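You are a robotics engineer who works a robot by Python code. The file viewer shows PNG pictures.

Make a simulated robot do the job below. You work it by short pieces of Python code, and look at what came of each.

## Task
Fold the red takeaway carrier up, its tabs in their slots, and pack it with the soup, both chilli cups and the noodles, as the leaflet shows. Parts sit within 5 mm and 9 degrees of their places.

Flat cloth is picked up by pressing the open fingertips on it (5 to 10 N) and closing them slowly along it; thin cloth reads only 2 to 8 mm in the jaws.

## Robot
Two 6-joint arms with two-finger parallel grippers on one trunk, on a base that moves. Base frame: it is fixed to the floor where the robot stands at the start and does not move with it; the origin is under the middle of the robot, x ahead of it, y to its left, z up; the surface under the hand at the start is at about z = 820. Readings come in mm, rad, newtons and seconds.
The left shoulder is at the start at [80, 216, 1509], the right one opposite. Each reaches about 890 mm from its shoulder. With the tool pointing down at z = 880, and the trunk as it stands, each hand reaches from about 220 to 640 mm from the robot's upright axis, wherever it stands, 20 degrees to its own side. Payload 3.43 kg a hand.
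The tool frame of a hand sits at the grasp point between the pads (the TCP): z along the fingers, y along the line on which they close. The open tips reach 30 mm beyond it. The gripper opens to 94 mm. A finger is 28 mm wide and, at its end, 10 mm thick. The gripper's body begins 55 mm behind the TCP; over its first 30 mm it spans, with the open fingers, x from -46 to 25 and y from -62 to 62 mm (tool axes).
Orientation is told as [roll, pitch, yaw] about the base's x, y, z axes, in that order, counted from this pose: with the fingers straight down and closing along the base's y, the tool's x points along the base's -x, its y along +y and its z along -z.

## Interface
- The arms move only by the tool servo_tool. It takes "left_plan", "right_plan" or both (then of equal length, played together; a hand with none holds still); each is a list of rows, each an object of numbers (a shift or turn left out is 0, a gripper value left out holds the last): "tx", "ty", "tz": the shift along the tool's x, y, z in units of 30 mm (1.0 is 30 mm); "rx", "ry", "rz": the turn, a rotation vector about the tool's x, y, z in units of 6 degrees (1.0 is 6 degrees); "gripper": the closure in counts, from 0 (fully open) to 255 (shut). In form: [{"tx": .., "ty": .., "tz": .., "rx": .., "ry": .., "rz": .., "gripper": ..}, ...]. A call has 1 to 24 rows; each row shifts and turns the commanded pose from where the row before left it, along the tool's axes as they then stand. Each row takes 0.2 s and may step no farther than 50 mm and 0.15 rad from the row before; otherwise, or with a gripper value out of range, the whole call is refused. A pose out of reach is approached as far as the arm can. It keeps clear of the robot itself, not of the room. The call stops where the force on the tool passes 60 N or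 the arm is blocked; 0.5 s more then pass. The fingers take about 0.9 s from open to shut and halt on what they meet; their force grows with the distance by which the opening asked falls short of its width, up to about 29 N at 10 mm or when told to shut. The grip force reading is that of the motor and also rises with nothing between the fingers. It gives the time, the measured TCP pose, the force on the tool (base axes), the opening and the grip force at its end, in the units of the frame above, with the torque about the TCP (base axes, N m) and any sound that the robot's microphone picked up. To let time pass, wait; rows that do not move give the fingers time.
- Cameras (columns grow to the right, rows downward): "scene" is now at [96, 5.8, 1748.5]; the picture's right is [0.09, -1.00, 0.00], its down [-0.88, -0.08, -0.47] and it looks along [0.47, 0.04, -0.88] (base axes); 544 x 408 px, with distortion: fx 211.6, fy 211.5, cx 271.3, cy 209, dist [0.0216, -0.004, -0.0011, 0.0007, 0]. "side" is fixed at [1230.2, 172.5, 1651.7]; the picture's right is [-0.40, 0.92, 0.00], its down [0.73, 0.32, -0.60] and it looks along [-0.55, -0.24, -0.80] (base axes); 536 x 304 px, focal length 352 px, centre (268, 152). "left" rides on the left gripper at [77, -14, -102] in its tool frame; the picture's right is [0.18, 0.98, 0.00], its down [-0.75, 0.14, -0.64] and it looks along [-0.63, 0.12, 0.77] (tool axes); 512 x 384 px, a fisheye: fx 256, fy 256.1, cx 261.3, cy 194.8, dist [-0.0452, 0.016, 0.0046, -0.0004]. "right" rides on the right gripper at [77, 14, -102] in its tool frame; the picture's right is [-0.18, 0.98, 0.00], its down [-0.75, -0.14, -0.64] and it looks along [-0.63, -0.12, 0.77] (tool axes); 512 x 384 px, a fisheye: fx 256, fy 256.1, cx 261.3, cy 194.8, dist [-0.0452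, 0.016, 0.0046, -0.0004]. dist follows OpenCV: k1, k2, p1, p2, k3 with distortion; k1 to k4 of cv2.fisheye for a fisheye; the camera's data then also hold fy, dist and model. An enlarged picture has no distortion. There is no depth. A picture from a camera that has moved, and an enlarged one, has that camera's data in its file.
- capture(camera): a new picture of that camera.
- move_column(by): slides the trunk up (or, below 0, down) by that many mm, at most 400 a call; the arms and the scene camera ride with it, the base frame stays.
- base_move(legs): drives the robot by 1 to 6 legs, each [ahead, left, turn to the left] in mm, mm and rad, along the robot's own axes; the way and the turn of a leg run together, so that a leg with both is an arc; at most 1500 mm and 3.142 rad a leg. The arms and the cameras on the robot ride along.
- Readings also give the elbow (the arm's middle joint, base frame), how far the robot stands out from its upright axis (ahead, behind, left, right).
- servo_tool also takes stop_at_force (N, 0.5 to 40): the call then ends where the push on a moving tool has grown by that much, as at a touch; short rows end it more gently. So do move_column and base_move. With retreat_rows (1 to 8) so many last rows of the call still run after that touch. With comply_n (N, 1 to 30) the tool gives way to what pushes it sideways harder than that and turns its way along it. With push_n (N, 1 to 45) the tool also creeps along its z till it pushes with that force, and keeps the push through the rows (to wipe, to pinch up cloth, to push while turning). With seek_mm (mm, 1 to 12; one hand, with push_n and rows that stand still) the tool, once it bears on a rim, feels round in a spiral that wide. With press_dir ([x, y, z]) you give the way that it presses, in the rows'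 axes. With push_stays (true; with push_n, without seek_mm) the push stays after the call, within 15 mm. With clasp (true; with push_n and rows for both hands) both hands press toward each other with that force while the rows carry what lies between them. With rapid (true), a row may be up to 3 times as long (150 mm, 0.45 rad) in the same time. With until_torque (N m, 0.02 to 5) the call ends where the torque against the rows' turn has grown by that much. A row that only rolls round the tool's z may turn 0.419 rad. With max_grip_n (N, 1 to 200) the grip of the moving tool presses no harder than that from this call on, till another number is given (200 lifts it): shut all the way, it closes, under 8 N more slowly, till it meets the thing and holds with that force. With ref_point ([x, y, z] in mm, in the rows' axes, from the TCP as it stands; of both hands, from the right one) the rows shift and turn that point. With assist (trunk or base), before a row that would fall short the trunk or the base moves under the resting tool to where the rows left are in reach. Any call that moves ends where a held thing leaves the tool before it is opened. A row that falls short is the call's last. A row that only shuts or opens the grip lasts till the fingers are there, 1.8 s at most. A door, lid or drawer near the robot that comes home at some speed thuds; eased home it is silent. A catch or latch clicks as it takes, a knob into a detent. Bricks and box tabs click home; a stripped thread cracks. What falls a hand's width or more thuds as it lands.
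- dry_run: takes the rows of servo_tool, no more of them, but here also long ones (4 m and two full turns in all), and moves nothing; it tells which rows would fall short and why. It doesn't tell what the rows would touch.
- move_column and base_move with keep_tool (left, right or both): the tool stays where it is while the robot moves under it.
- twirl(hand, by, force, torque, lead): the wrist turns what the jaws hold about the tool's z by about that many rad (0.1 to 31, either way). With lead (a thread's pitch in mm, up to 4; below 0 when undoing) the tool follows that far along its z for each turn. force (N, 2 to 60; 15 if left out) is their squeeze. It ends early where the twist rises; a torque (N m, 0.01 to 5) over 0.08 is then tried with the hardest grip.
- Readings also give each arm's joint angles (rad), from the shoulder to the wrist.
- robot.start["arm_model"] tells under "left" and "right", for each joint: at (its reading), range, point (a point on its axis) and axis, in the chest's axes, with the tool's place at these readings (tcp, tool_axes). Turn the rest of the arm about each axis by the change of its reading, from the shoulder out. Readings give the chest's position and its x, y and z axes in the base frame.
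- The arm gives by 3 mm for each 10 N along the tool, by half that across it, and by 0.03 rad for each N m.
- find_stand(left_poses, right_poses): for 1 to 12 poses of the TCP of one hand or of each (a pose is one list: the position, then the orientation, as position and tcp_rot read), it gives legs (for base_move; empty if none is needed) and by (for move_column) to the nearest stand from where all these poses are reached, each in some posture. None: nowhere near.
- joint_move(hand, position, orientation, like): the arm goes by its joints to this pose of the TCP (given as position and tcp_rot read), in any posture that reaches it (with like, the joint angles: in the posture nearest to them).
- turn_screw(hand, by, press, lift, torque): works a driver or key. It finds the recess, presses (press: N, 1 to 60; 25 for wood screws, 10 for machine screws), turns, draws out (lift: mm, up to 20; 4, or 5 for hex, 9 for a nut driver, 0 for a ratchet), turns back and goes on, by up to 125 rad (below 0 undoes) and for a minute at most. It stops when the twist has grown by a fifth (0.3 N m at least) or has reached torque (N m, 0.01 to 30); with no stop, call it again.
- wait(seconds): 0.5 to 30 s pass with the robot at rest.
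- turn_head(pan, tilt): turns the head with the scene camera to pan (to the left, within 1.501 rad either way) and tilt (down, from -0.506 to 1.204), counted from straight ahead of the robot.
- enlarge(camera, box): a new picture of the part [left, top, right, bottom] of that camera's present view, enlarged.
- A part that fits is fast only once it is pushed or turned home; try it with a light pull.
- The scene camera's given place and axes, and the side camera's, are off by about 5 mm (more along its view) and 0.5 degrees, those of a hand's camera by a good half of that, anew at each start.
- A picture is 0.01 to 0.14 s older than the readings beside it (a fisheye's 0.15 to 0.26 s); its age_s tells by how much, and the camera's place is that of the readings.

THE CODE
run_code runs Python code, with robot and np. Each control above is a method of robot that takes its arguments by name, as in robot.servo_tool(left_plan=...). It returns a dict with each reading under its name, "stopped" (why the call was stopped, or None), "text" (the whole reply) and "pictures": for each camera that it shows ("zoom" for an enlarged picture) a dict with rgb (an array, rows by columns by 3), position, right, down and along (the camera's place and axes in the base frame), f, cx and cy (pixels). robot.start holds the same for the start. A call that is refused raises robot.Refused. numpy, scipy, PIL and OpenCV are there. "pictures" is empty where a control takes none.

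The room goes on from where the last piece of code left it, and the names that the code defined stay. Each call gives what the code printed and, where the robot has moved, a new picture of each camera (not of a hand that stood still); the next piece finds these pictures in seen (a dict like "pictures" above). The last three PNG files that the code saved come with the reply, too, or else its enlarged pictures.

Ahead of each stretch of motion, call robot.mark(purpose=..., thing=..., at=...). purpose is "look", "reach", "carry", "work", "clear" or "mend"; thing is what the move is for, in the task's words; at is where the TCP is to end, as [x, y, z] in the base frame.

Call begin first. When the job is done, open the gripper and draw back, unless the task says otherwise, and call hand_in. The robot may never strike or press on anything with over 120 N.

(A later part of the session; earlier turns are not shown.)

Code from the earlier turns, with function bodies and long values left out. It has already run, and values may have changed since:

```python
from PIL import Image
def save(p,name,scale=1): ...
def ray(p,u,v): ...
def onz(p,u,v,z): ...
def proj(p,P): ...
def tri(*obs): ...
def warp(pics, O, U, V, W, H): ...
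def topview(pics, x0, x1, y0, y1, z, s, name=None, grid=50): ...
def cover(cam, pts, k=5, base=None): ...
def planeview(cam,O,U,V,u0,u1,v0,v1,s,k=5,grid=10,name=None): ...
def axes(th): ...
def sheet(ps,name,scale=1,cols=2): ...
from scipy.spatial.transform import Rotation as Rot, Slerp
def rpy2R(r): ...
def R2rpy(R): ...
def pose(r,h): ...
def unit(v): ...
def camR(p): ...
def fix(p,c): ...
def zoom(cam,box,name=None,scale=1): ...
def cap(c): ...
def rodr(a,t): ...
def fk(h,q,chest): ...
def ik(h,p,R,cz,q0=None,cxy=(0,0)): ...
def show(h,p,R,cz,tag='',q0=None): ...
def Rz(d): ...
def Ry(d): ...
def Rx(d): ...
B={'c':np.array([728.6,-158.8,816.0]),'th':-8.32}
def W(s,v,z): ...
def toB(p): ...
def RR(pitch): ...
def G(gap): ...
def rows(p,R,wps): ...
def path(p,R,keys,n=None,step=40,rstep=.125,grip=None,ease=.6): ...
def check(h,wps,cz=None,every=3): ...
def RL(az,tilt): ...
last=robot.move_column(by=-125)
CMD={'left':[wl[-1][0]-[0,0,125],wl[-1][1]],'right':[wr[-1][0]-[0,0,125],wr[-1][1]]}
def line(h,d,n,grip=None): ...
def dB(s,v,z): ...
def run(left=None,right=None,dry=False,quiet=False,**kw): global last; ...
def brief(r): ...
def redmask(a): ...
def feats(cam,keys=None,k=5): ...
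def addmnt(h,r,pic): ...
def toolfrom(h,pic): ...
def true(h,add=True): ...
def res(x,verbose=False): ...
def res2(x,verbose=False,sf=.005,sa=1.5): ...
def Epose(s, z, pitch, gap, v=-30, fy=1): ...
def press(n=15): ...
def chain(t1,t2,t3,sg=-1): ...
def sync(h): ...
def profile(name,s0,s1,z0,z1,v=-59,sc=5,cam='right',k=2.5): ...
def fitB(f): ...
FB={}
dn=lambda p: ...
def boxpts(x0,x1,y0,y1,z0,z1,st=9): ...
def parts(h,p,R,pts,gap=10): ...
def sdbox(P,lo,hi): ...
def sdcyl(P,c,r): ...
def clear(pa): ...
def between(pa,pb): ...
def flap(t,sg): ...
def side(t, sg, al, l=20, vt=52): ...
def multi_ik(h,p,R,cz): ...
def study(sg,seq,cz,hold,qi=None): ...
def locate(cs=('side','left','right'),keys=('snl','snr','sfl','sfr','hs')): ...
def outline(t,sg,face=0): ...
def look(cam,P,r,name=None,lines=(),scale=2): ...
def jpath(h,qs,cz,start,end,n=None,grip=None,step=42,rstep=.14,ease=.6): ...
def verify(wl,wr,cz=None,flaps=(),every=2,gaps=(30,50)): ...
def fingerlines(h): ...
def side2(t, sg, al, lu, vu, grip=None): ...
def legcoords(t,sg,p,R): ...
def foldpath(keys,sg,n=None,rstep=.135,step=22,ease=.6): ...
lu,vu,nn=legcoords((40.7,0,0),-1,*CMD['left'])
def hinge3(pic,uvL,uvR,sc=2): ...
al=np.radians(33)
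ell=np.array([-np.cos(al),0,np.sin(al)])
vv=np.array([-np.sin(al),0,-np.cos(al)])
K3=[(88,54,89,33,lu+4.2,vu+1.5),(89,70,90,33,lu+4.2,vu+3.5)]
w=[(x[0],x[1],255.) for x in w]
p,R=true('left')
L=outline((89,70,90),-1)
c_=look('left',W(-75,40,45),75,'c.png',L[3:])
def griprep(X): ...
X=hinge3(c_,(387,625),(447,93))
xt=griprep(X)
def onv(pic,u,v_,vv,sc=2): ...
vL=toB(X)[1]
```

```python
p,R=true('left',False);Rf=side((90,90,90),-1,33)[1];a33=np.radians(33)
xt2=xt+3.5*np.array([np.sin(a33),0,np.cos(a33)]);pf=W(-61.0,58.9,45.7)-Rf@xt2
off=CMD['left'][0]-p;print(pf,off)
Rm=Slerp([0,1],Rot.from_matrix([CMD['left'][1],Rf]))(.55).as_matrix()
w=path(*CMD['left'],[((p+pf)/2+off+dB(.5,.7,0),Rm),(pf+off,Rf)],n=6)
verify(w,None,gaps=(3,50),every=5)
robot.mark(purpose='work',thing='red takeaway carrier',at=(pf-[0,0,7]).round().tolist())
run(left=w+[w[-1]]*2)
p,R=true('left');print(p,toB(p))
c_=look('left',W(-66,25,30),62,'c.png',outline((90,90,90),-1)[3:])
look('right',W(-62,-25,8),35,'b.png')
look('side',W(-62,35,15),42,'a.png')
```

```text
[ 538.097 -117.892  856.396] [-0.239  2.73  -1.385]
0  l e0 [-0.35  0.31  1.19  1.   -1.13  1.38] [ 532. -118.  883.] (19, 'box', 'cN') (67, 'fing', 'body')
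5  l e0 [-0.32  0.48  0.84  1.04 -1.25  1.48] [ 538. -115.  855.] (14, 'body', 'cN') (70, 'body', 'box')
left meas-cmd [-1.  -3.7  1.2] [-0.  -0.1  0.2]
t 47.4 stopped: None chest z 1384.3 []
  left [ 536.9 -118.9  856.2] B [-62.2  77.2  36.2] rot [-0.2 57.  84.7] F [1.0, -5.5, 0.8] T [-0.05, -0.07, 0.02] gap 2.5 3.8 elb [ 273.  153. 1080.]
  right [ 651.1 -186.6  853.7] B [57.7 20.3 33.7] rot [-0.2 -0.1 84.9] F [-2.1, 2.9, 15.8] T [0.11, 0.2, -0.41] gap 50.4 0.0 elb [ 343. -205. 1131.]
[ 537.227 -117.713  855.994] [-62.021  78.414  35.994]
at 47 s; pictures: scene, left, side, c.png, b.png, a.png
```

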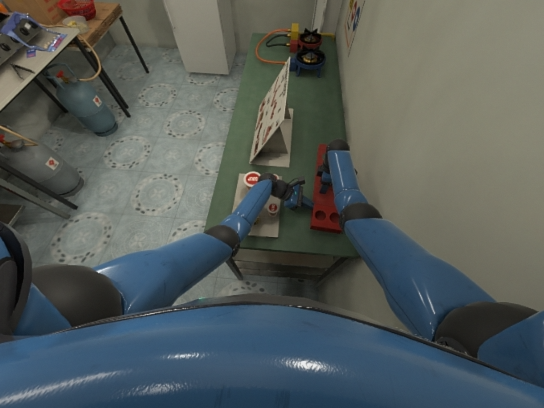

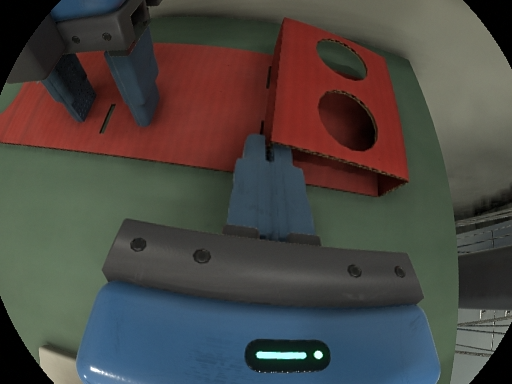

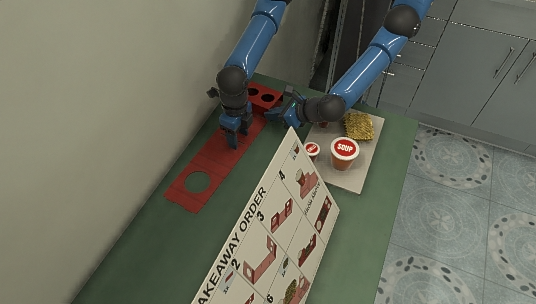

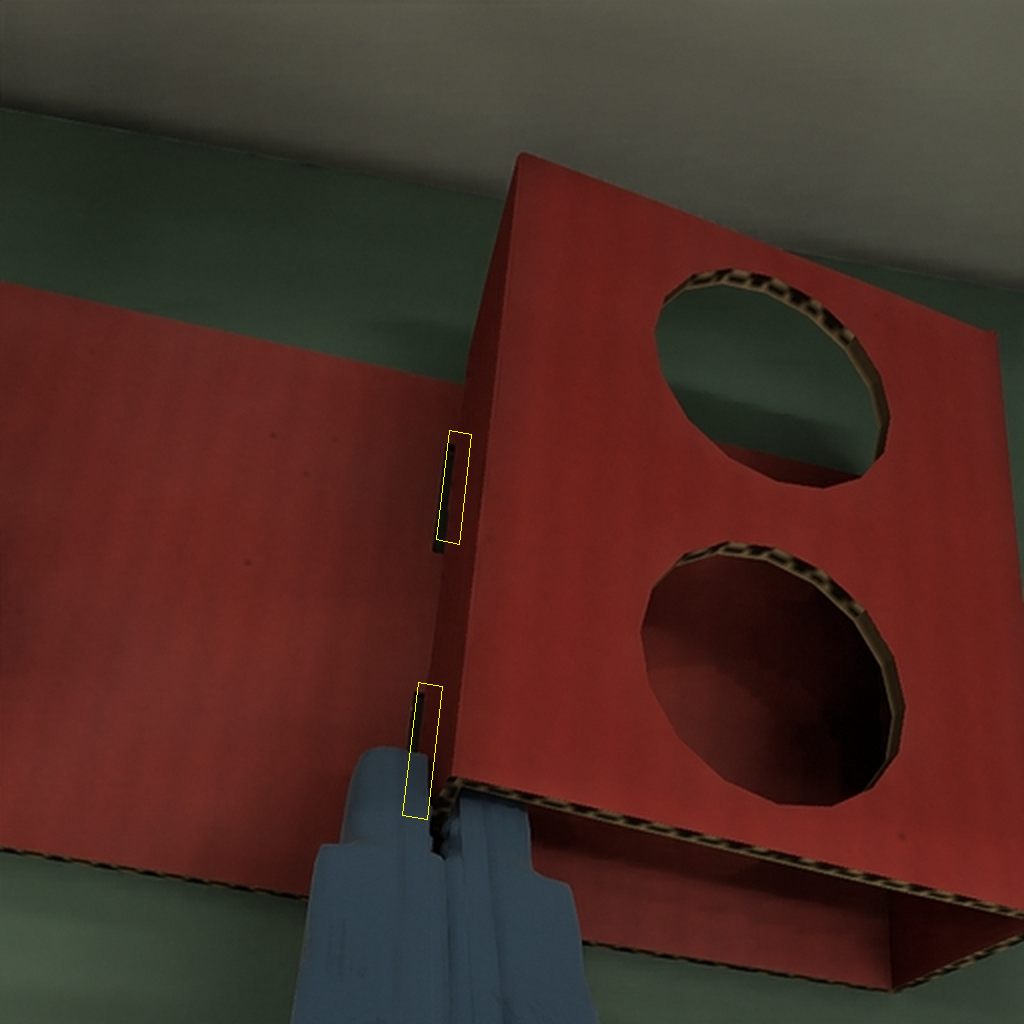

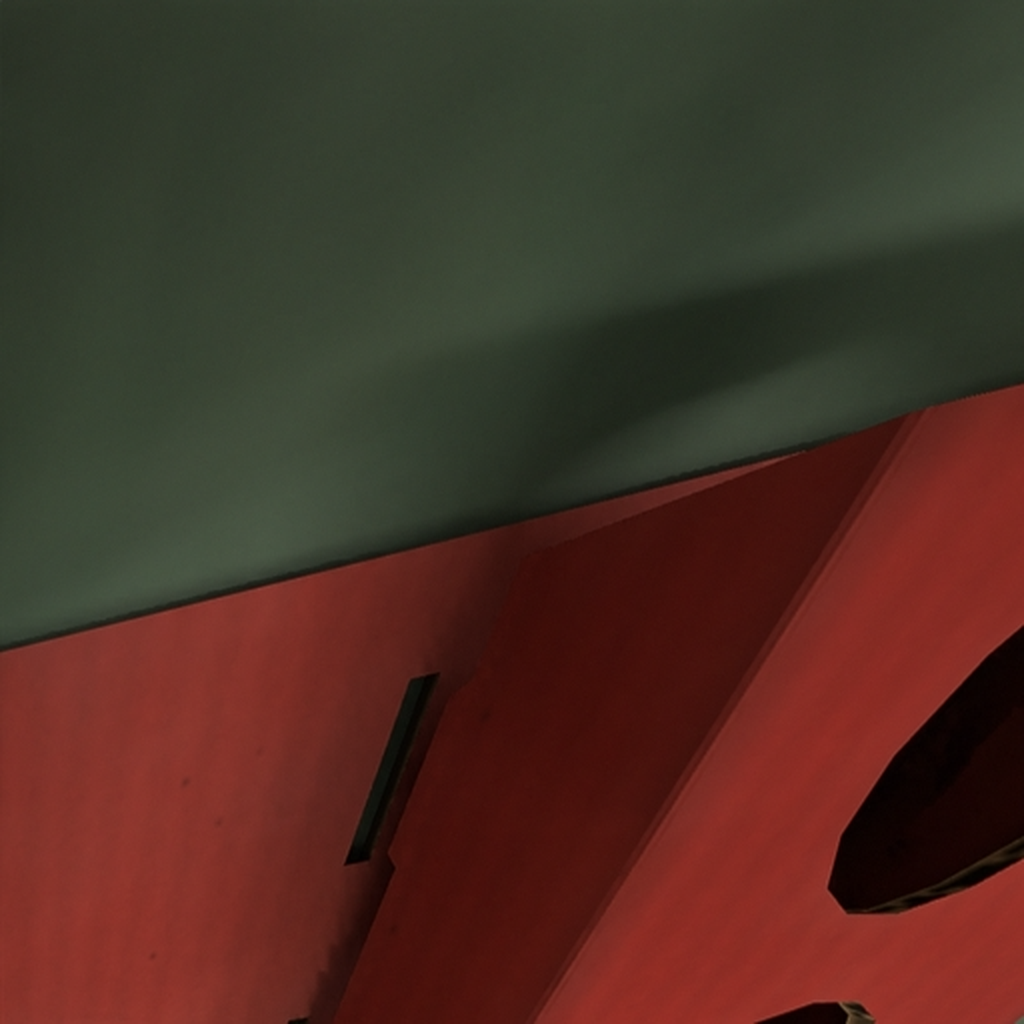

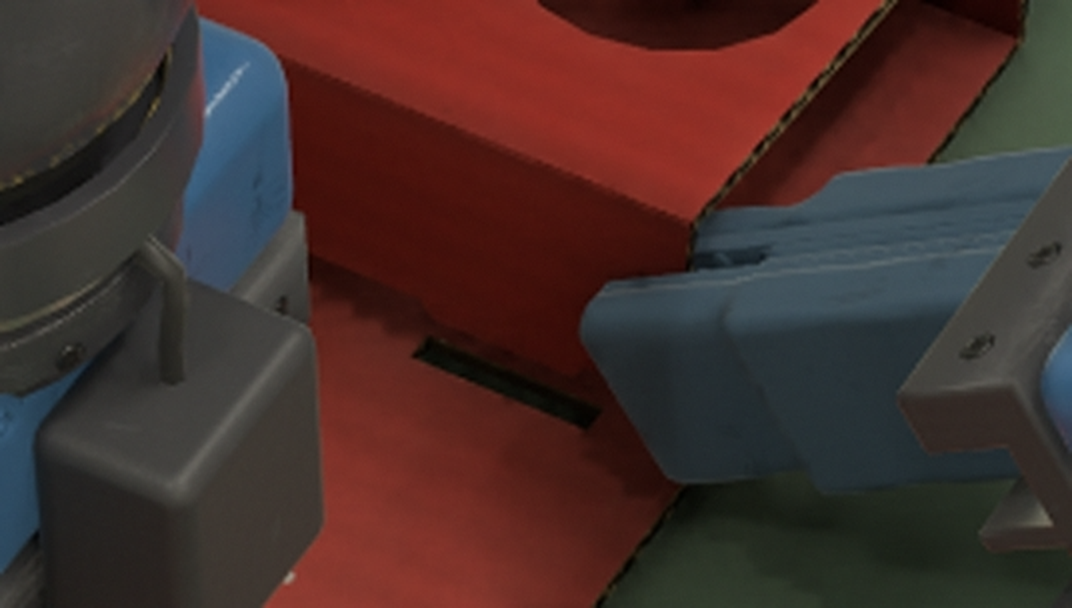

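```python
X=hinge3(c_,(456,777),(523,152));xt=griprep(X)
run(left=line('left',dB(.8,-2.5,-2.5),3,grip=255.),max_grip_n=18)
print(toB(true('left')[0]))
look('left',W(-62,0,5),50,'a.png')
run(left=line('left',[0,0,0],6),push_n=8,press_dir=(CMD['left'][1].T@[0,0,-1.]).tolist())
print(toB(true('left')[0]))
c_=look('left',W(-66,25,30),62,'c.png')
look('right',W(-62,-25,8),35,'b.png')
```

```text
h3 [-62.139  59.619  46.067] in tool [18.665  0.163 10.311] alpha 32.89324713356118 twist -0.21027513651246146
  upper below deck top 14.6 v 45.0
  lower below deck top 38.1 v 60.2
  finger edge below deck top at v=59 5.556165232332754
left meas-cmd [ 0.7 -1.   0.7] [-0.2 -0.3 -0.2]
t 48.9 stopped: None chest z 1384.2 []
  left [ 539.1 -118.7  853.2] B [-60.1  77.6  33.2] rot [-0.5 57.2 84.1] F [-0.5, 0.3, -0.3] T [0.04, -0.07, 0.01] gap 2.3 16.0 elb [ 279.  148. 1087.]
  right [ 651.1 -186.5  853.7] B [57.7 20.4 33.7] rot [-0.2  0.  84.9] F [-3.5, 1.4, 16.5] T [0.08, 0.22, -0.36] gap 50.4 0.4 elb [ 343. -205. 1131.]
[-58.768  77.982  32.866]
left meas-cmd [ 2.8 -0.4 -3.5] [-0.6 -0.4 -0.3]
t 50.3 stopped: None chest z 1384.3 []
  left [ 541.2 -118.1  849. ] B [-58.   78.4  29. ] rot [-0.8 57.5 83.8] F [-1.0, 0.5, 5.9] T [-0.11, 0.01, -0.01] gap 2.3 15.4 elb [ 284.  145. 1092.]
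  right [ 651.2 -186.6  853.7] B [57.8 20.3 33.7] rot [-0.1  0.2 85. ] F [-1.3, 1.8, 17.5] T [0.05, 0.26, -0.3] gap 50.4 0.2 elb [ 346. -201. 1133.]
[-58.19   77.812  29.31 ]
at 50 s; pictures: scene, left, side, a.png, c.png, b.png
```

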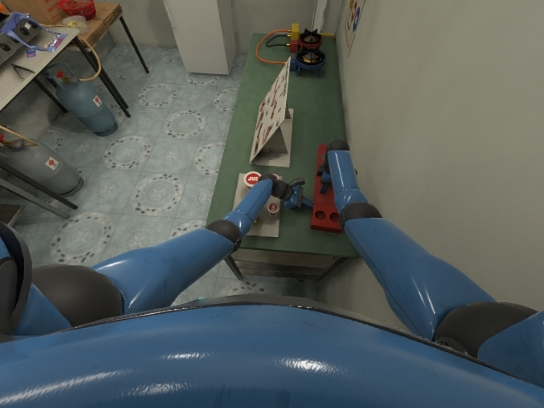

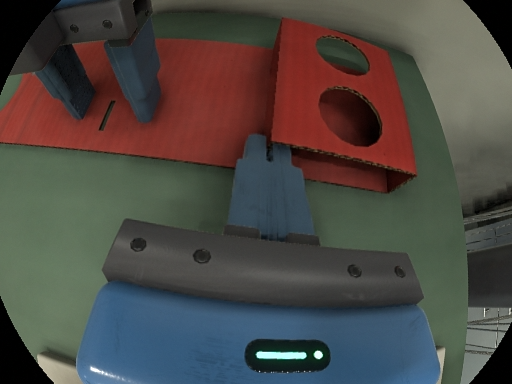

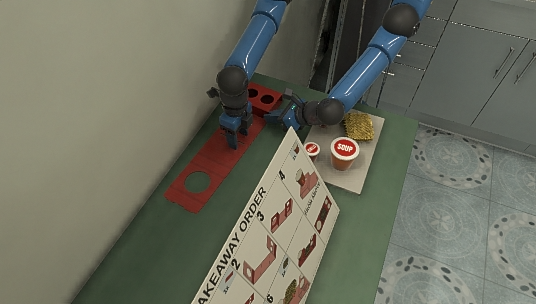

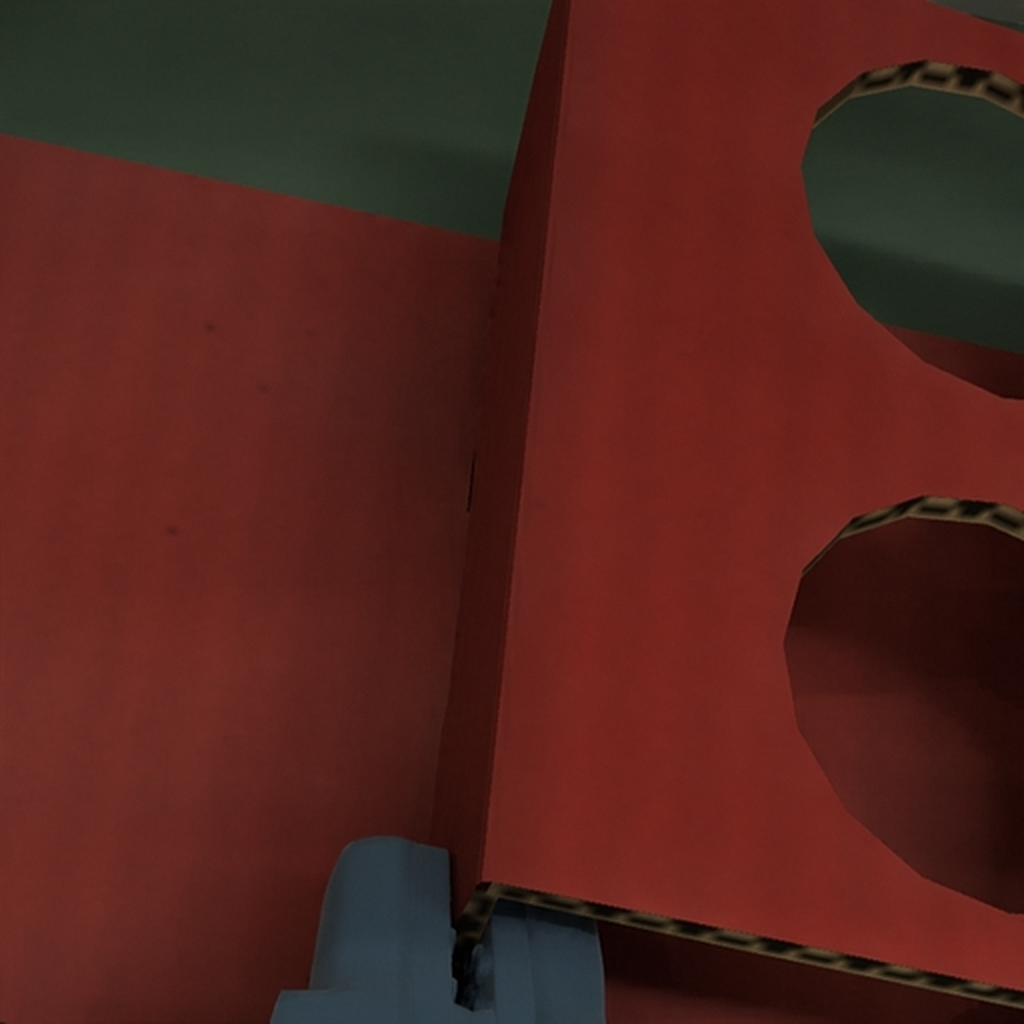

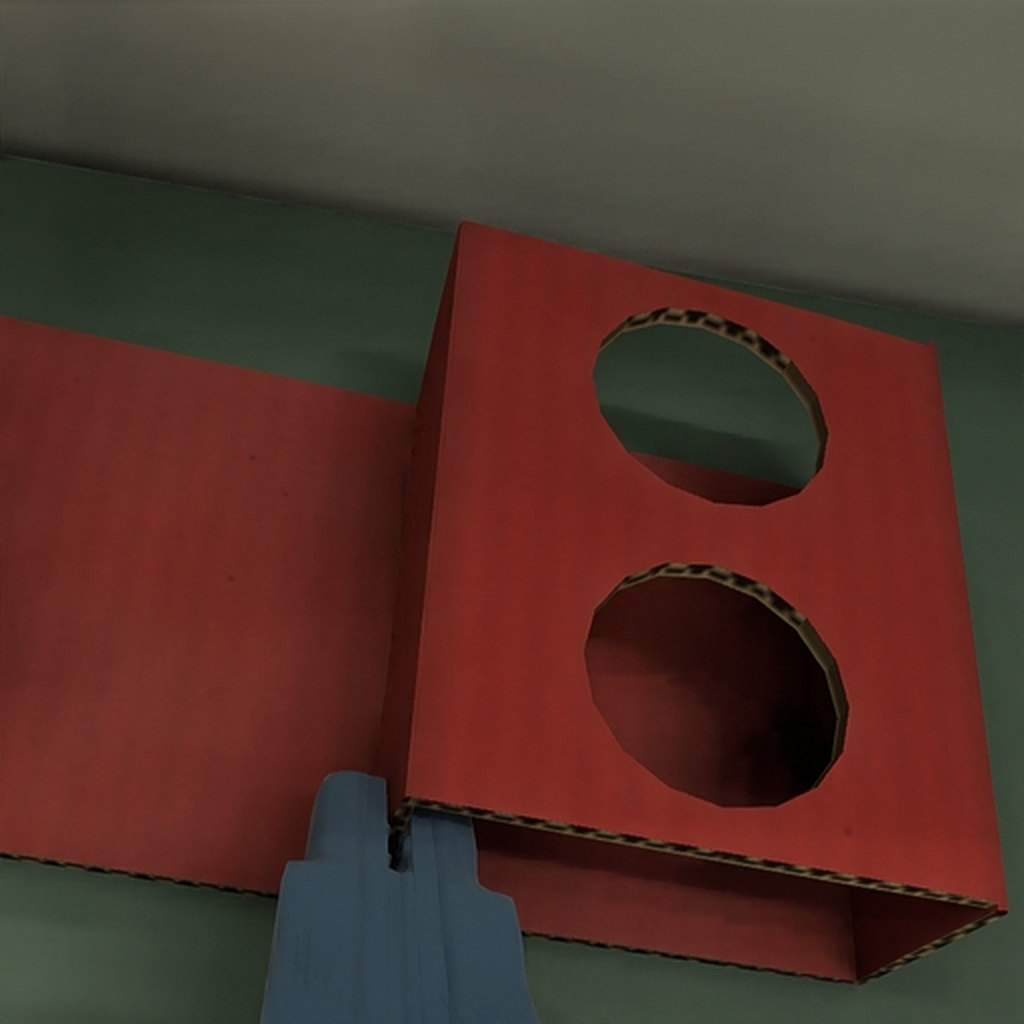

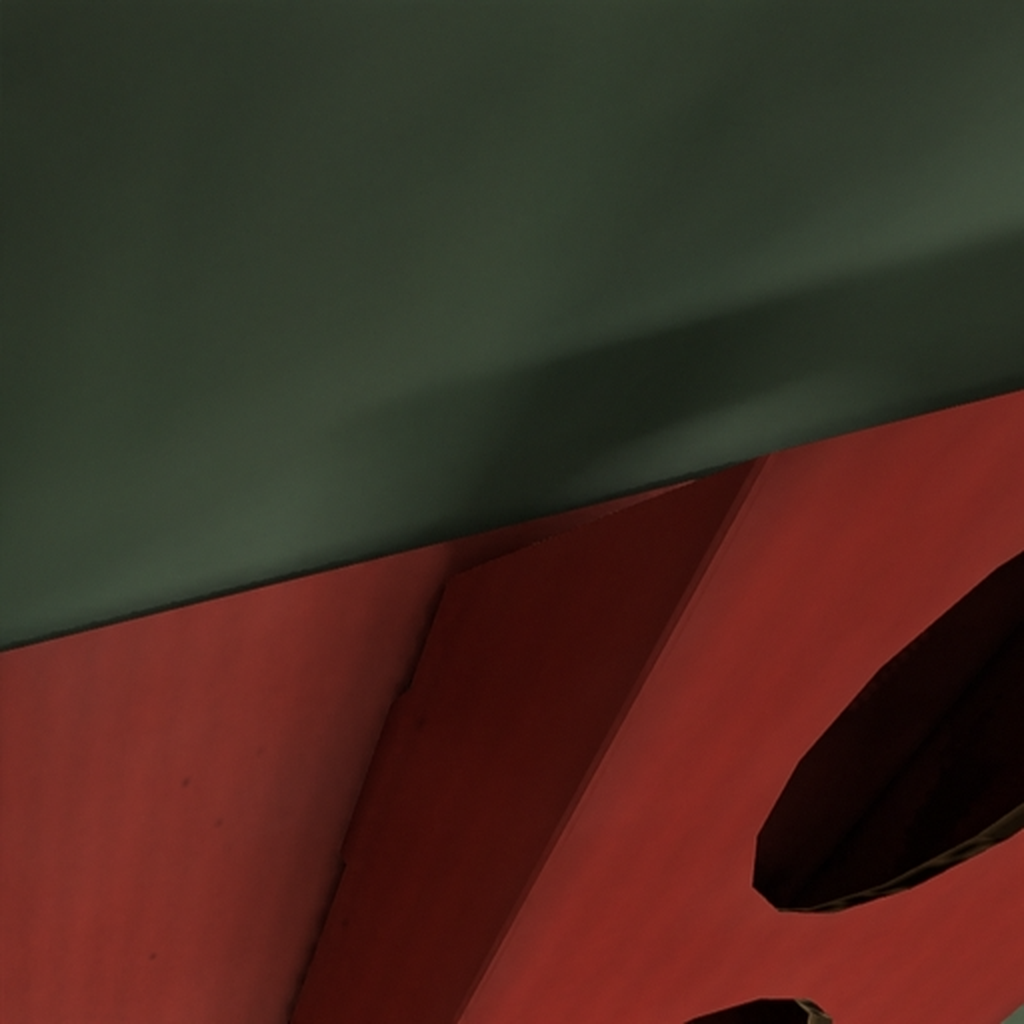

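```python
dn_=(CMD['left'][1].T@[0,0,-1.]).tolist()
w=line('left',dB(-3.3,0,0),6)
run(left=w+[w[-1]]*2,push_n=4,press_dir=dn_)
print(last['text'][-300:]);print(toB(true('left')[0]))
c_=look('left',W(-62,0,5),50,'c.png')
look('right',W(-62,-25,8),35,'b.png')
look('side',W(-62,35,15),42,'a.png')
```

```text
left meas-cmd [ 4.  -1.1 -0.4] [-0.4 -0.2 -0.1]
t 52.1 stopped: None chest z 1383.3 []
  left [ 539.1 -118.5  848.6] B [-60.1  77.8  28.6] rot [-0.5 57.4 84.3] F [2.1, 2.1, 2.0] T [-0.25, -0.08, 0.03] gap 2.3 15.6 elb [ 279.  150. 1088.]
  right [ 651.2 -186.6  853.7] B [57.8 20.3 33.7] rot [-0.1  0.2 85.1] F [-2.9, 1.2, 18.0] T [0.06, 0.22, -0.26] gap 50.4 0.0 elb [ 343. -205. 1130.]
 tool's z of: [4.363, -1.571]
trunk travel left (down, up): [-715.0, 125.0]
robot x, y, heading: [0.7, -0.9, -0.002]
stands out: [701.0, 332.0, 306.0, 304.0]
chest position: [-3.3, 1.3, 1383.3]
chest axes: [[1.0, 0.0, 0.0023], [0.0, 1.0, -0.001], [-0.0023, 0.001, 1.0]]
head pan, tilt: [0.089, 1.084]
[-60.302  77.851  28.367]
at 52 s; pictures: scene, side, c.png, b.png, a.png
```

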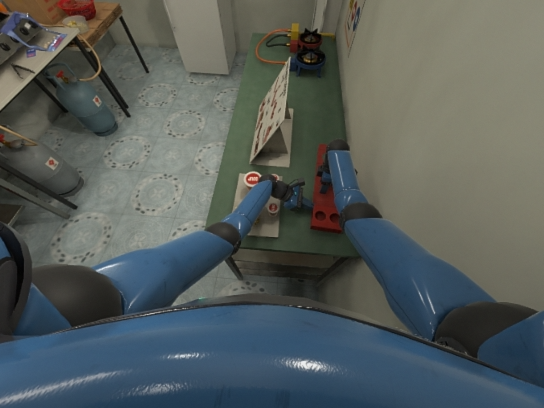

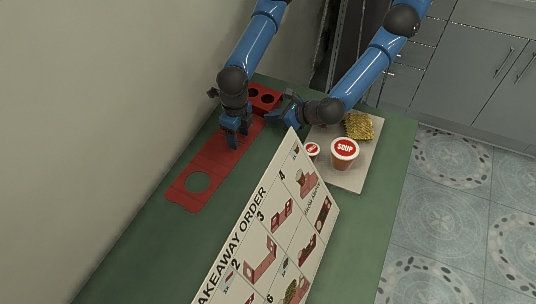

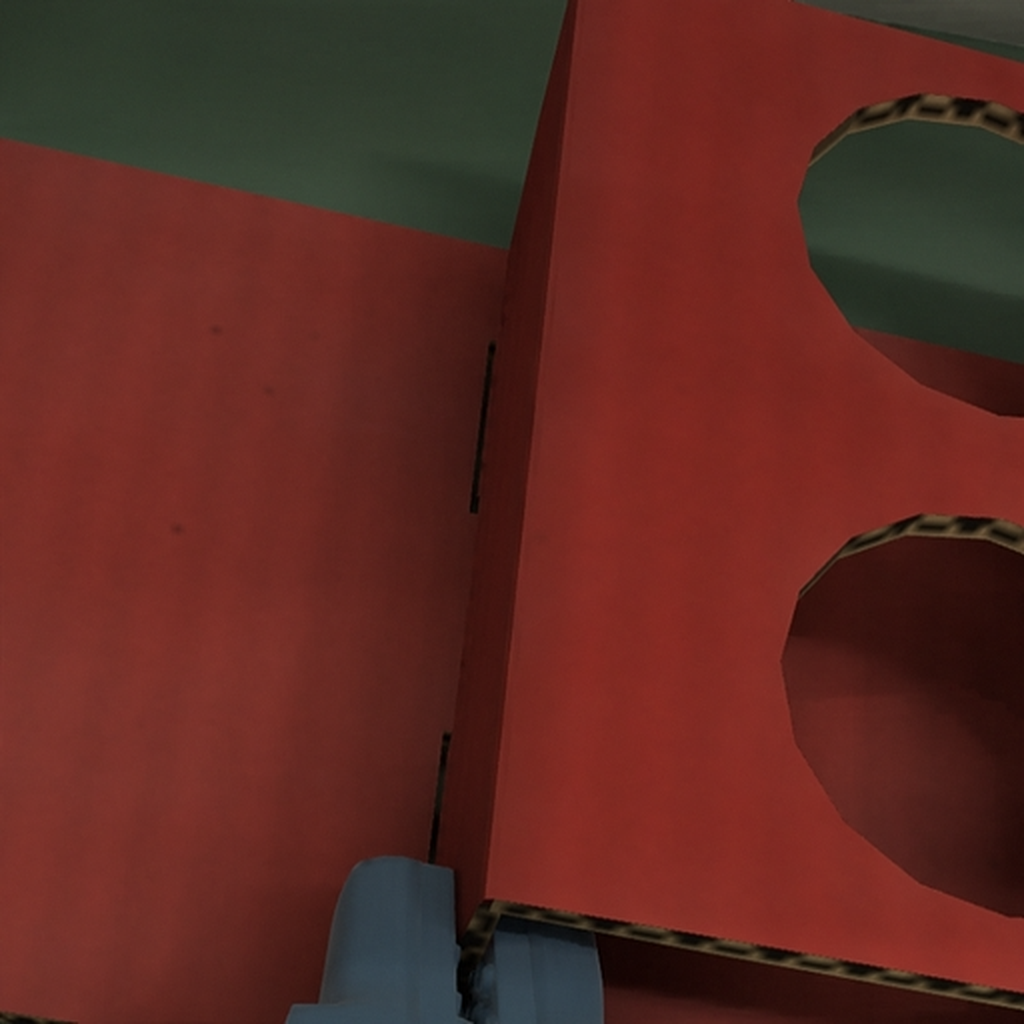

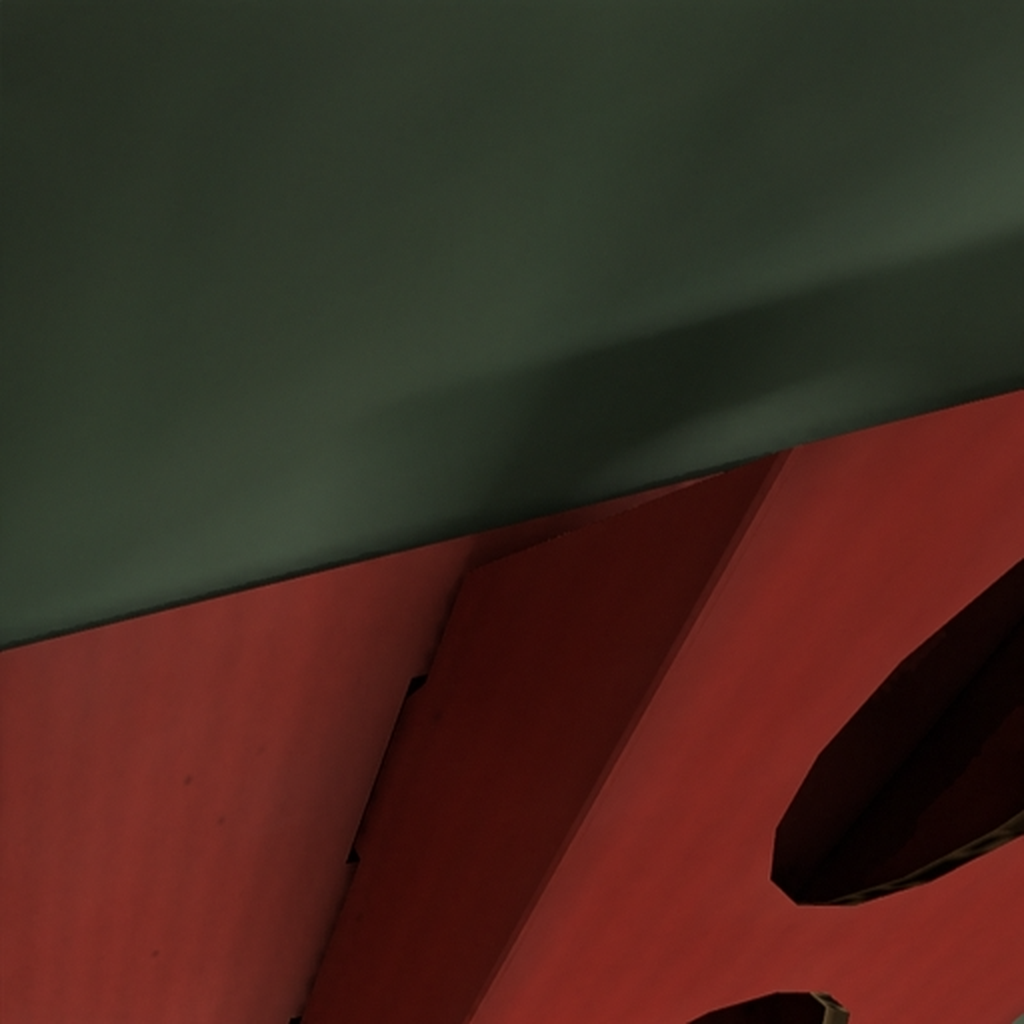

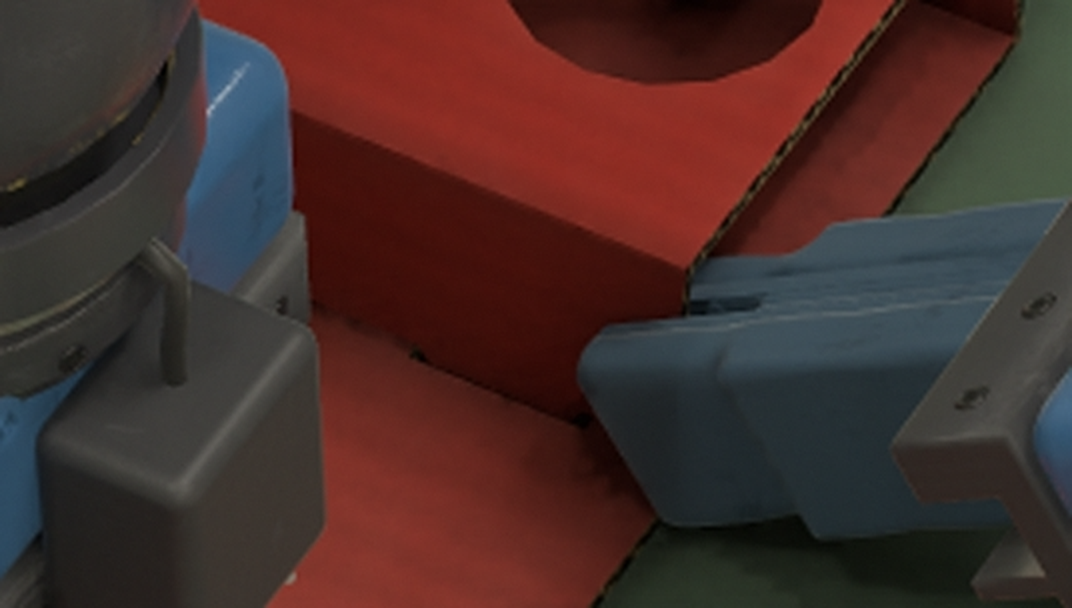

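```python
print(last['text']);print([k for k in last if k not in robot.start])
sync('left')
run(left=line('left',[0,0,0],6),push_n=12,press_dir=dn_,max_grip_n=25)
print(last['text']);print(toB(true('left')[0]))
c_=look('left',W(-66,25,30),62,'c.png')
b_=look('right',W(-62,-25,8),35,'b.png')
```

```text
time: 52.1
left_position: [539.1, -118.5, 848.6]
left_tcp_rot: [-0.008, 1.002, 1.471]
left_ft_force: [2.1, 2.1, 2.0]
left_mean force: [2.51, 1.58, 3.47]
left_wrist_torque: [-0.25, -0.08, 0.03]
left_finger_gap: 2.3
left_gripper_force: 15.6
left_joint angles: [-0.33, 0.51, 0.0, 0.766, 1.059, -1.216, 1.438]
left_elbow: [279.0, 150.3, 1087.9]
right_position: [651.2, -186.6, 853.7]
right_tcp_rot: [-0.002, 0.003, 1.485]
right_ft_force: [-2.9, 1.2, 18.0]
right_mean force: [-2.95, 0.85, 19.38]
right_still pressing with: 18
right_wrist_torque: [0.06, 0.22, -0.26]
right_finger_gap: 50.4
right_gripper_force: 0.0
right_joint angles: [-0.049, 0.703, 0.0, 0.745, -0.002, -1.45, -1.435]
right_elbow: [342.6, -204.6, 1129.9]
left joints allow a turn about the tool's z of: [4.363, -1.571]
trunk travel left (down, up): [-715.0, 125.0]
robot x, y, heading: [0.7, -0.9, -0.002]
stands out: [701.0, 332.0, 306.0, 304.0]
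chest position: [-3.3, 1.3, 1383.3]
chest axes: [[1.0, 0.0, 0.0023], [0.0, 1.0, -0.001], [-0.0023, 0.001, 1.0]]
head pan, tilt: [0.089, 1.084]
['left_mean force', 'right_mean force', 'right_still pressing with', "left joints allow a turn about the tool's z of"]
left meas-cmd [ 0.2 -0.2 -0.2] [-0.4 -0.1 -0.1]
t 53.5 stopped: None chest z 1382.8 []
  left [ 539.1 -118.6  848.2] B [-60.1  77.7  28.2] rot [-0.2 57.4 84.5] F [-0.7, 2.2, 10.5] T [-0.41, -0.05, -0.04] gap 1.4 28.8 elb [ 279.  146. 1084.]
  right [ 651.2 -186.6  853.7] B [57.8 20.3 33.7] rot [-0.2  0.2 85.1] F [-0.2, 0.0, 17.4] T [0.06, 0.3, -0.23] gap 50.4 0.1 elb [ 340. -204. 1132.]
time: 53.5
left_position: [539.1, -118.6, 848.2]
left_tcp_rot: [-0.004, 1.002, 1.474]
left_ft_force: [-0.7, 2.2, 10.5]
left_mean force: [-0.21, 1.68, 10.84]
left_wrist_torque: [-0.41, -0.05, -0.04]
left_finger_gap: 1.4
left_gripper_force: 28.8
left_joint angles: [-0.33, 0.515, 0.0, 0.754, 1.061, -1.213, 1.435]
left_elbow: [279.3, 146.0, 1084.0]
right_position: [651.2, -186.6, 853.7]
right_tcp_rot: [-0.004, 0.003, 1.485]
right_ft_force: [-0.2, 0.0, 17.4]
right_mean force: [-0.92, 0.35, 17.35]
right_still pressing with: 18
right_wrist_torque: [0.06, 0.3, -0.23]
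right_finger_gap: 50.4
right_gripper_force: 0.1
right_joint angles: [-0.049, 0.707, 0.0, 0.738, -0.002, -1.447, -1.436]
right_elbow: [339.5, -204.5, 1131.9]
left joints allow a turn about the tool's z of: [4.363, -1.571]
trunk travel left (down, up): [-715.0, 125.0]
robot x, y, heading: [0.7, -0.9, -0.002]
stands out: [701.0, 332.0, 306.0, 304.0]
chest position: [-2.9, 2.3, 1382.8]
chest axes: [[1.0, 0.0, 0.003], [0.0, 1.0, -0.0011], [-0.003, 0.0011, 1.0]]
head pan, tilt: [0.089, 1.084]
[-59.9    78.258  28.32 ]
at 54 s; pictures: scene, side, c.png, b.png
```

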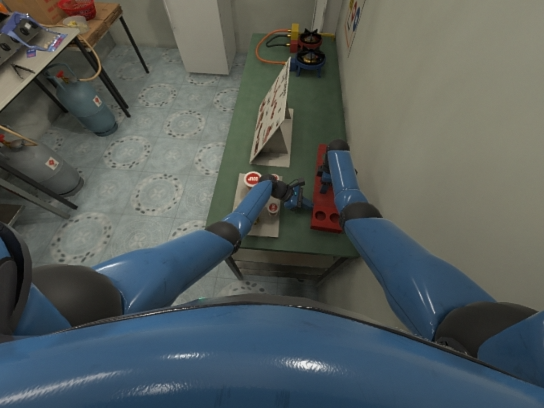

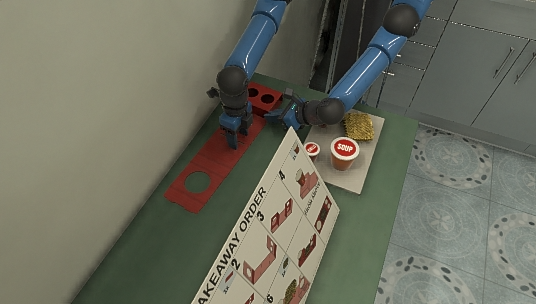

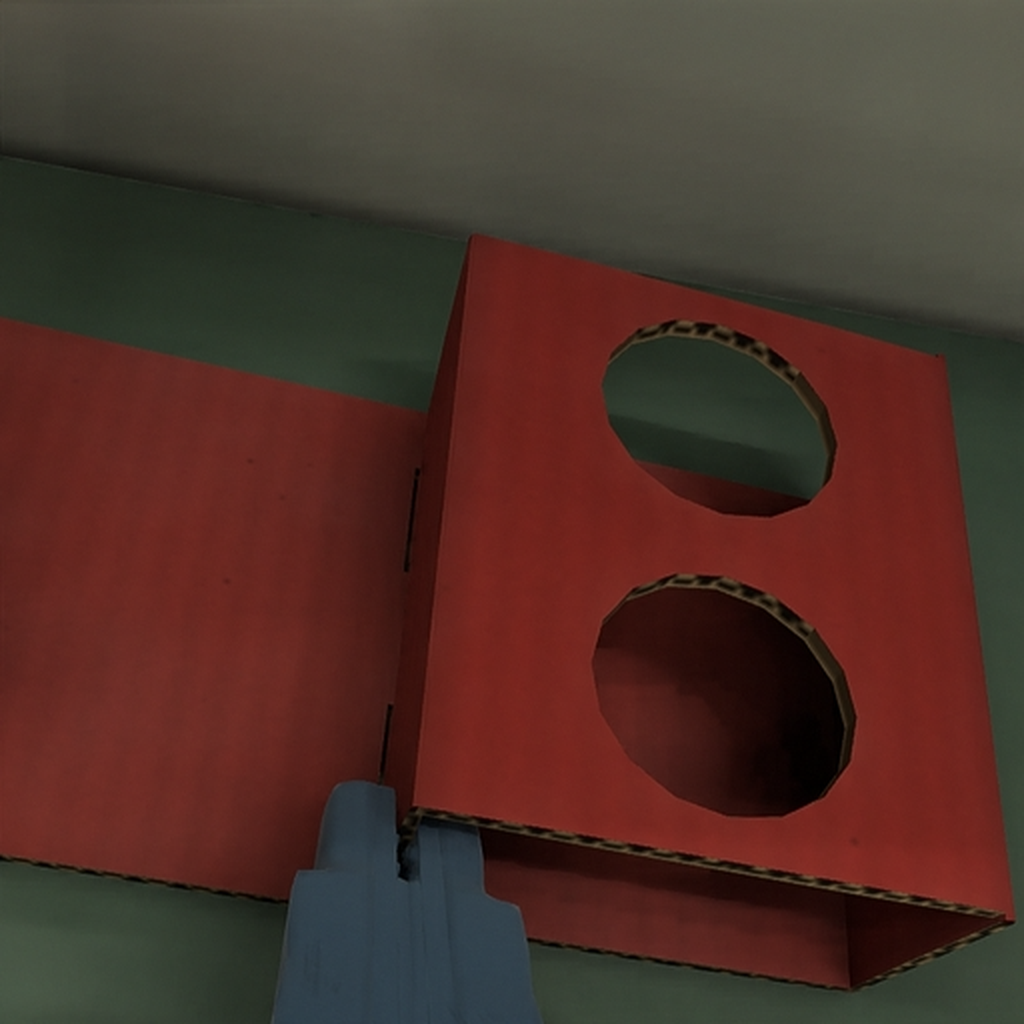

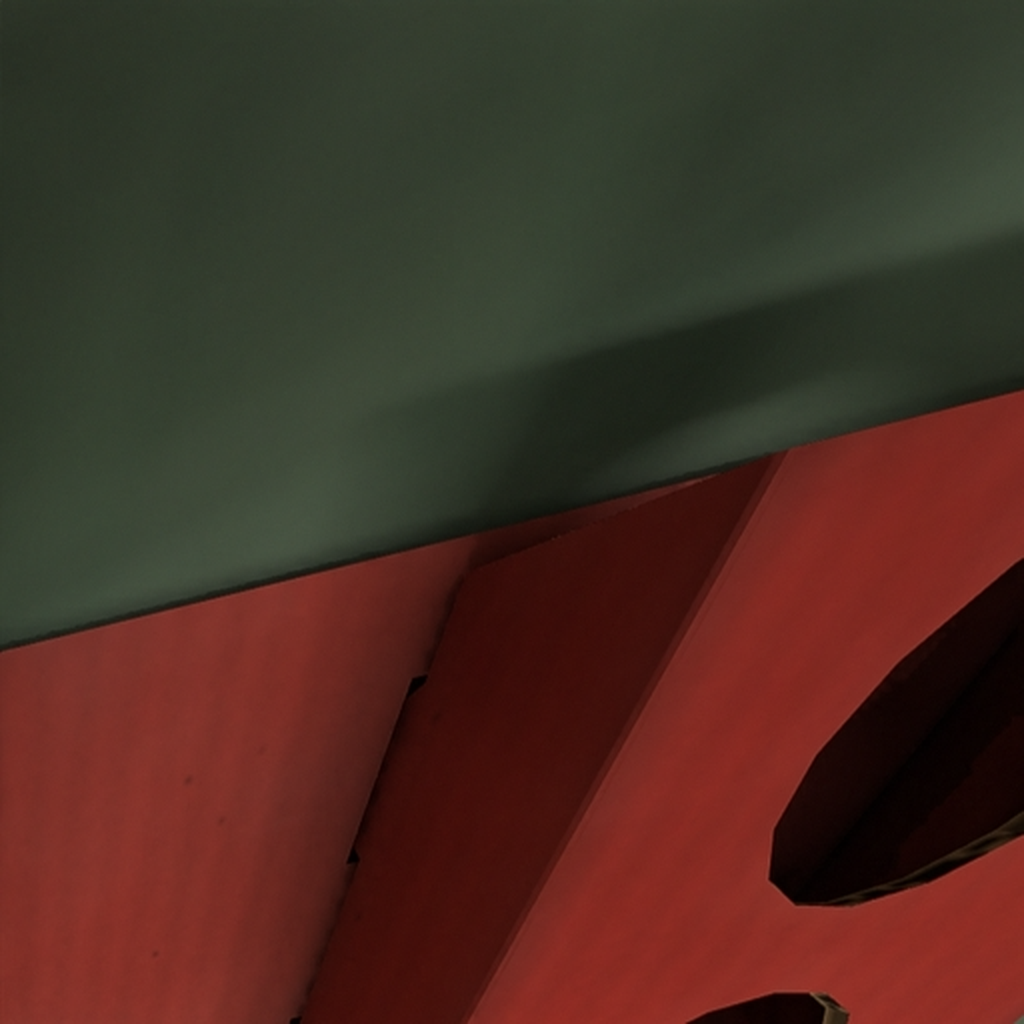

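```python
def boost(im,name,g=2.6):
    a=np.array(im).astype(float);Image.fromarray((a*g).clip(0,255).astype(np.uint8)).save(name)
im,_=planeview('right',W(-60.4,0,0),dB(0,1,0),[0,0,1],-65,55,-12,46,12,k=6,grid=5);boost(im,'a.png')
Bs=dict(B);f=feats('side',['sfl','sfr','hs']);print(f)
im,_=planeview('side',W(-60.4+2.6,-2.4,0),dB(0,1,0),[0,0,1],-20,100,-12,46,12,k=8,grid=5);boost(im,'b.png',2)
im,_=planeview('left',W(0,0,1.2),dB(1,0,0),dB(0,1,0),-80,-45,-65,45,10,k=6,grid=5);boost(im.rotate(90,expand=True),'c.png',2)
X=hinge3(c_,(414,806),(475,234));xt=griprep(X)
```

```text
{'hs': (np.float64(241.55370575242375), np.float64(-1.8535225140533669))}
h3 [-59.372  59.39   38.519] in tool [18.762 -0.548 10.39 ] alpha 32.630924927475874 twist 0.02531210403275994
  upper below deck top 14.6 v 45.1
  lower below deck top 38.2 v 60.2
  finger edge below deck top at v=59 5.65486441193566
at 54 s; pictures: a.png, b.png, c.png
```

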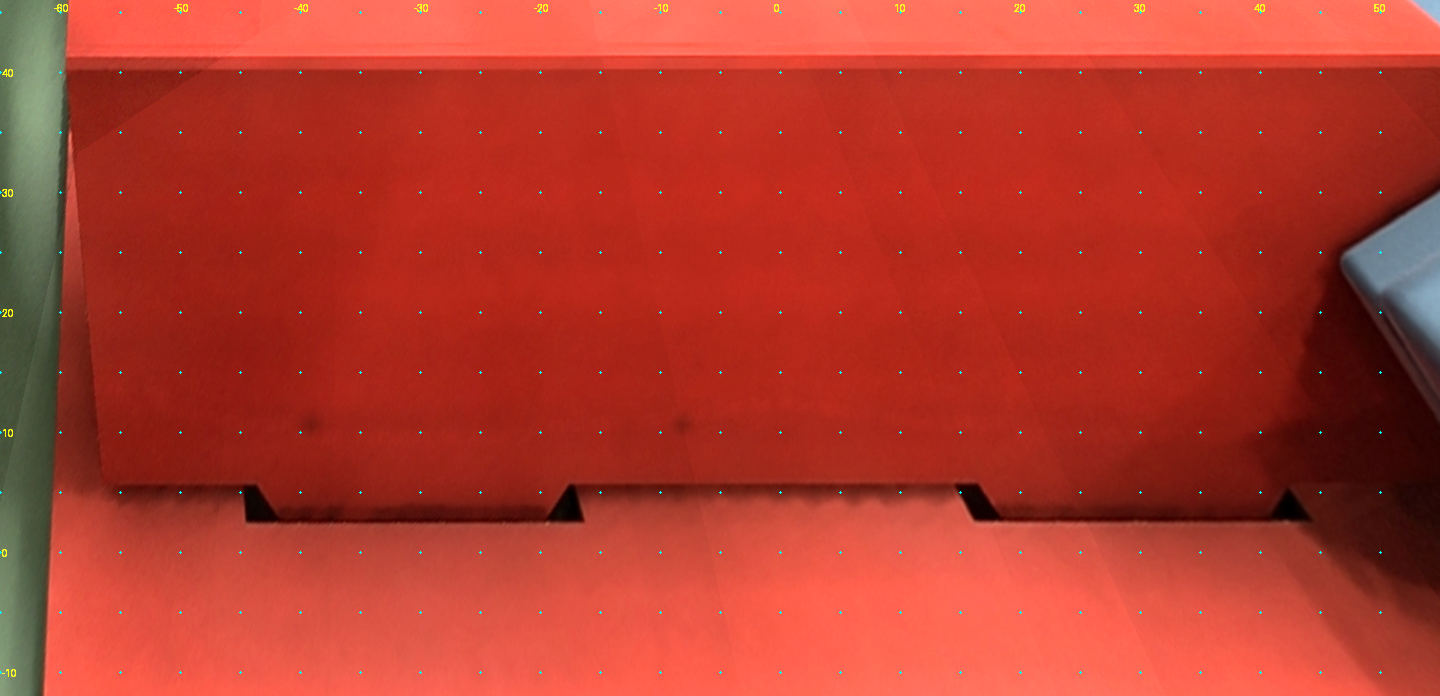

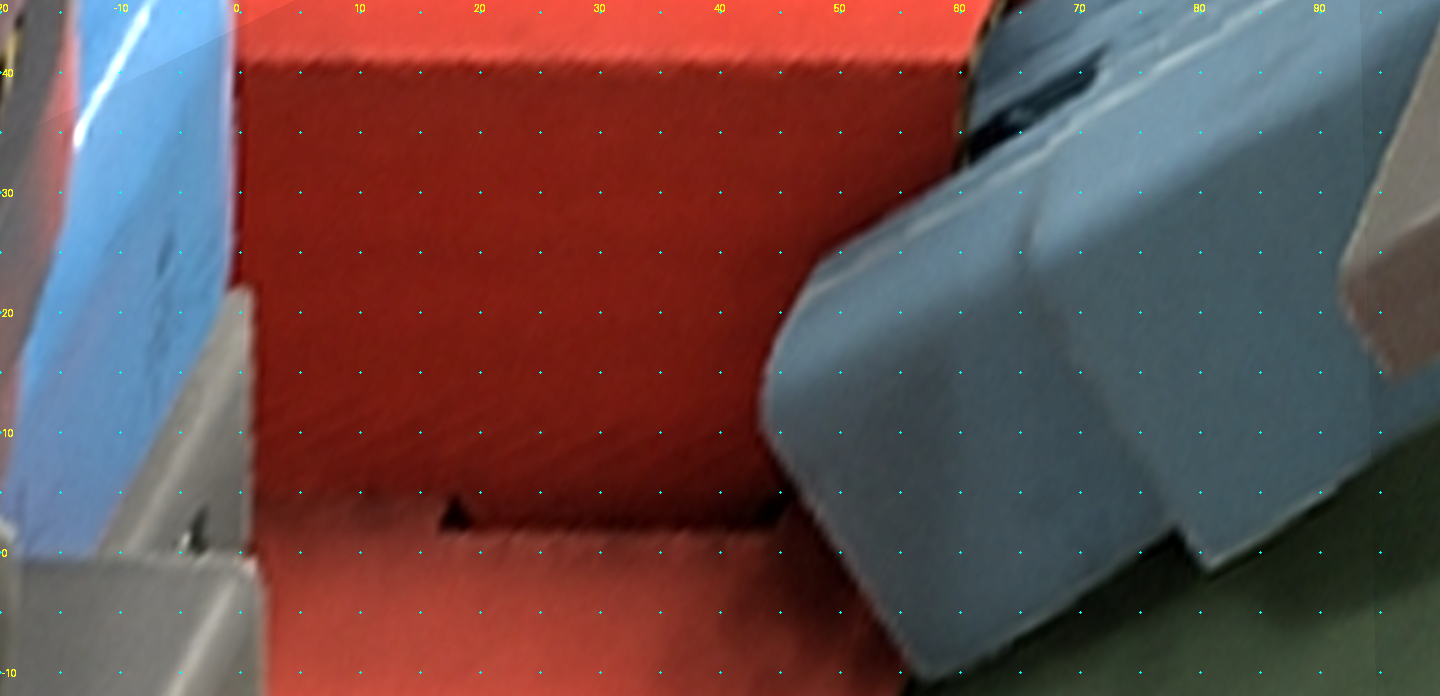

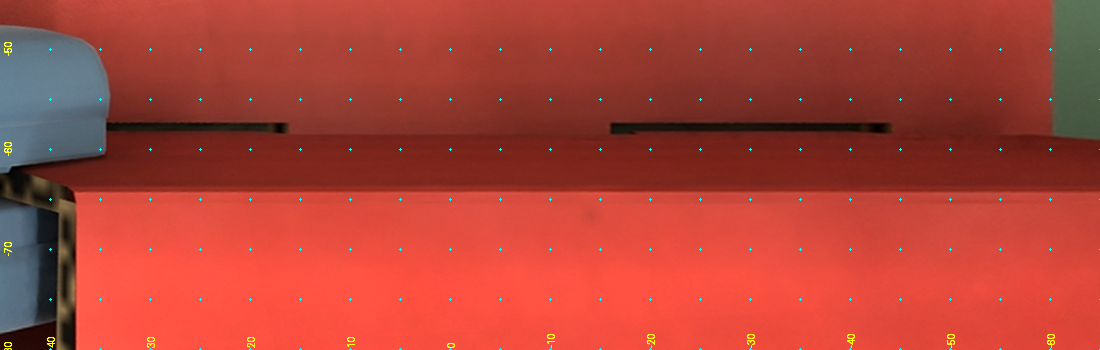

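```python
sync('left')
w=line('left',[0,0,0],2,grip=255.)+line('left',dB(1.2,5.5,0),4,grip=255.)
run(left=w,push_n=1.5,press_dir=dn_,max_grip_n=3)
print(toB(true('left')[0]),last.get('left_mean force'))
c_=look('left',W(-66,25,30),62,'c.png')
im,_=planeview('right',W(-60.4,0,0),dB(0,1,0),[0,0,1],-65,65,-12,46,11,k=6,grid=5);boost(im,'a.png')
```

```text
left meas-cmd [-3.1 -2.6  0.7] [-0.4  0.  -0.1]
t 55.6 stopped: None chest z 1383.6 ['heard: click, click']
  left [ 537.9 -115.3  849. ] B [-61.6  80.9  29. ] rot [-0.1 57.4 84.6] F [1.6, -4.1, 1.2] T [-0.07, 0.01, 0.09] gap 3.0 4.0 elb [ 276.  149. 1086.]
  right [ 651.3 -186.5  853.7] B [57.9 20.4 33.7] rot [-0.1  0.1 85. ] F [-2.6, 1.9, 19.5] T [0.06, 0.19, -0.32] gap 50.4 0.7 elb [ 343. -201. 1130.]
[-60.77   79.052  29.137] None
at 56 s; pictures: scene, side, c.png, a.png
```

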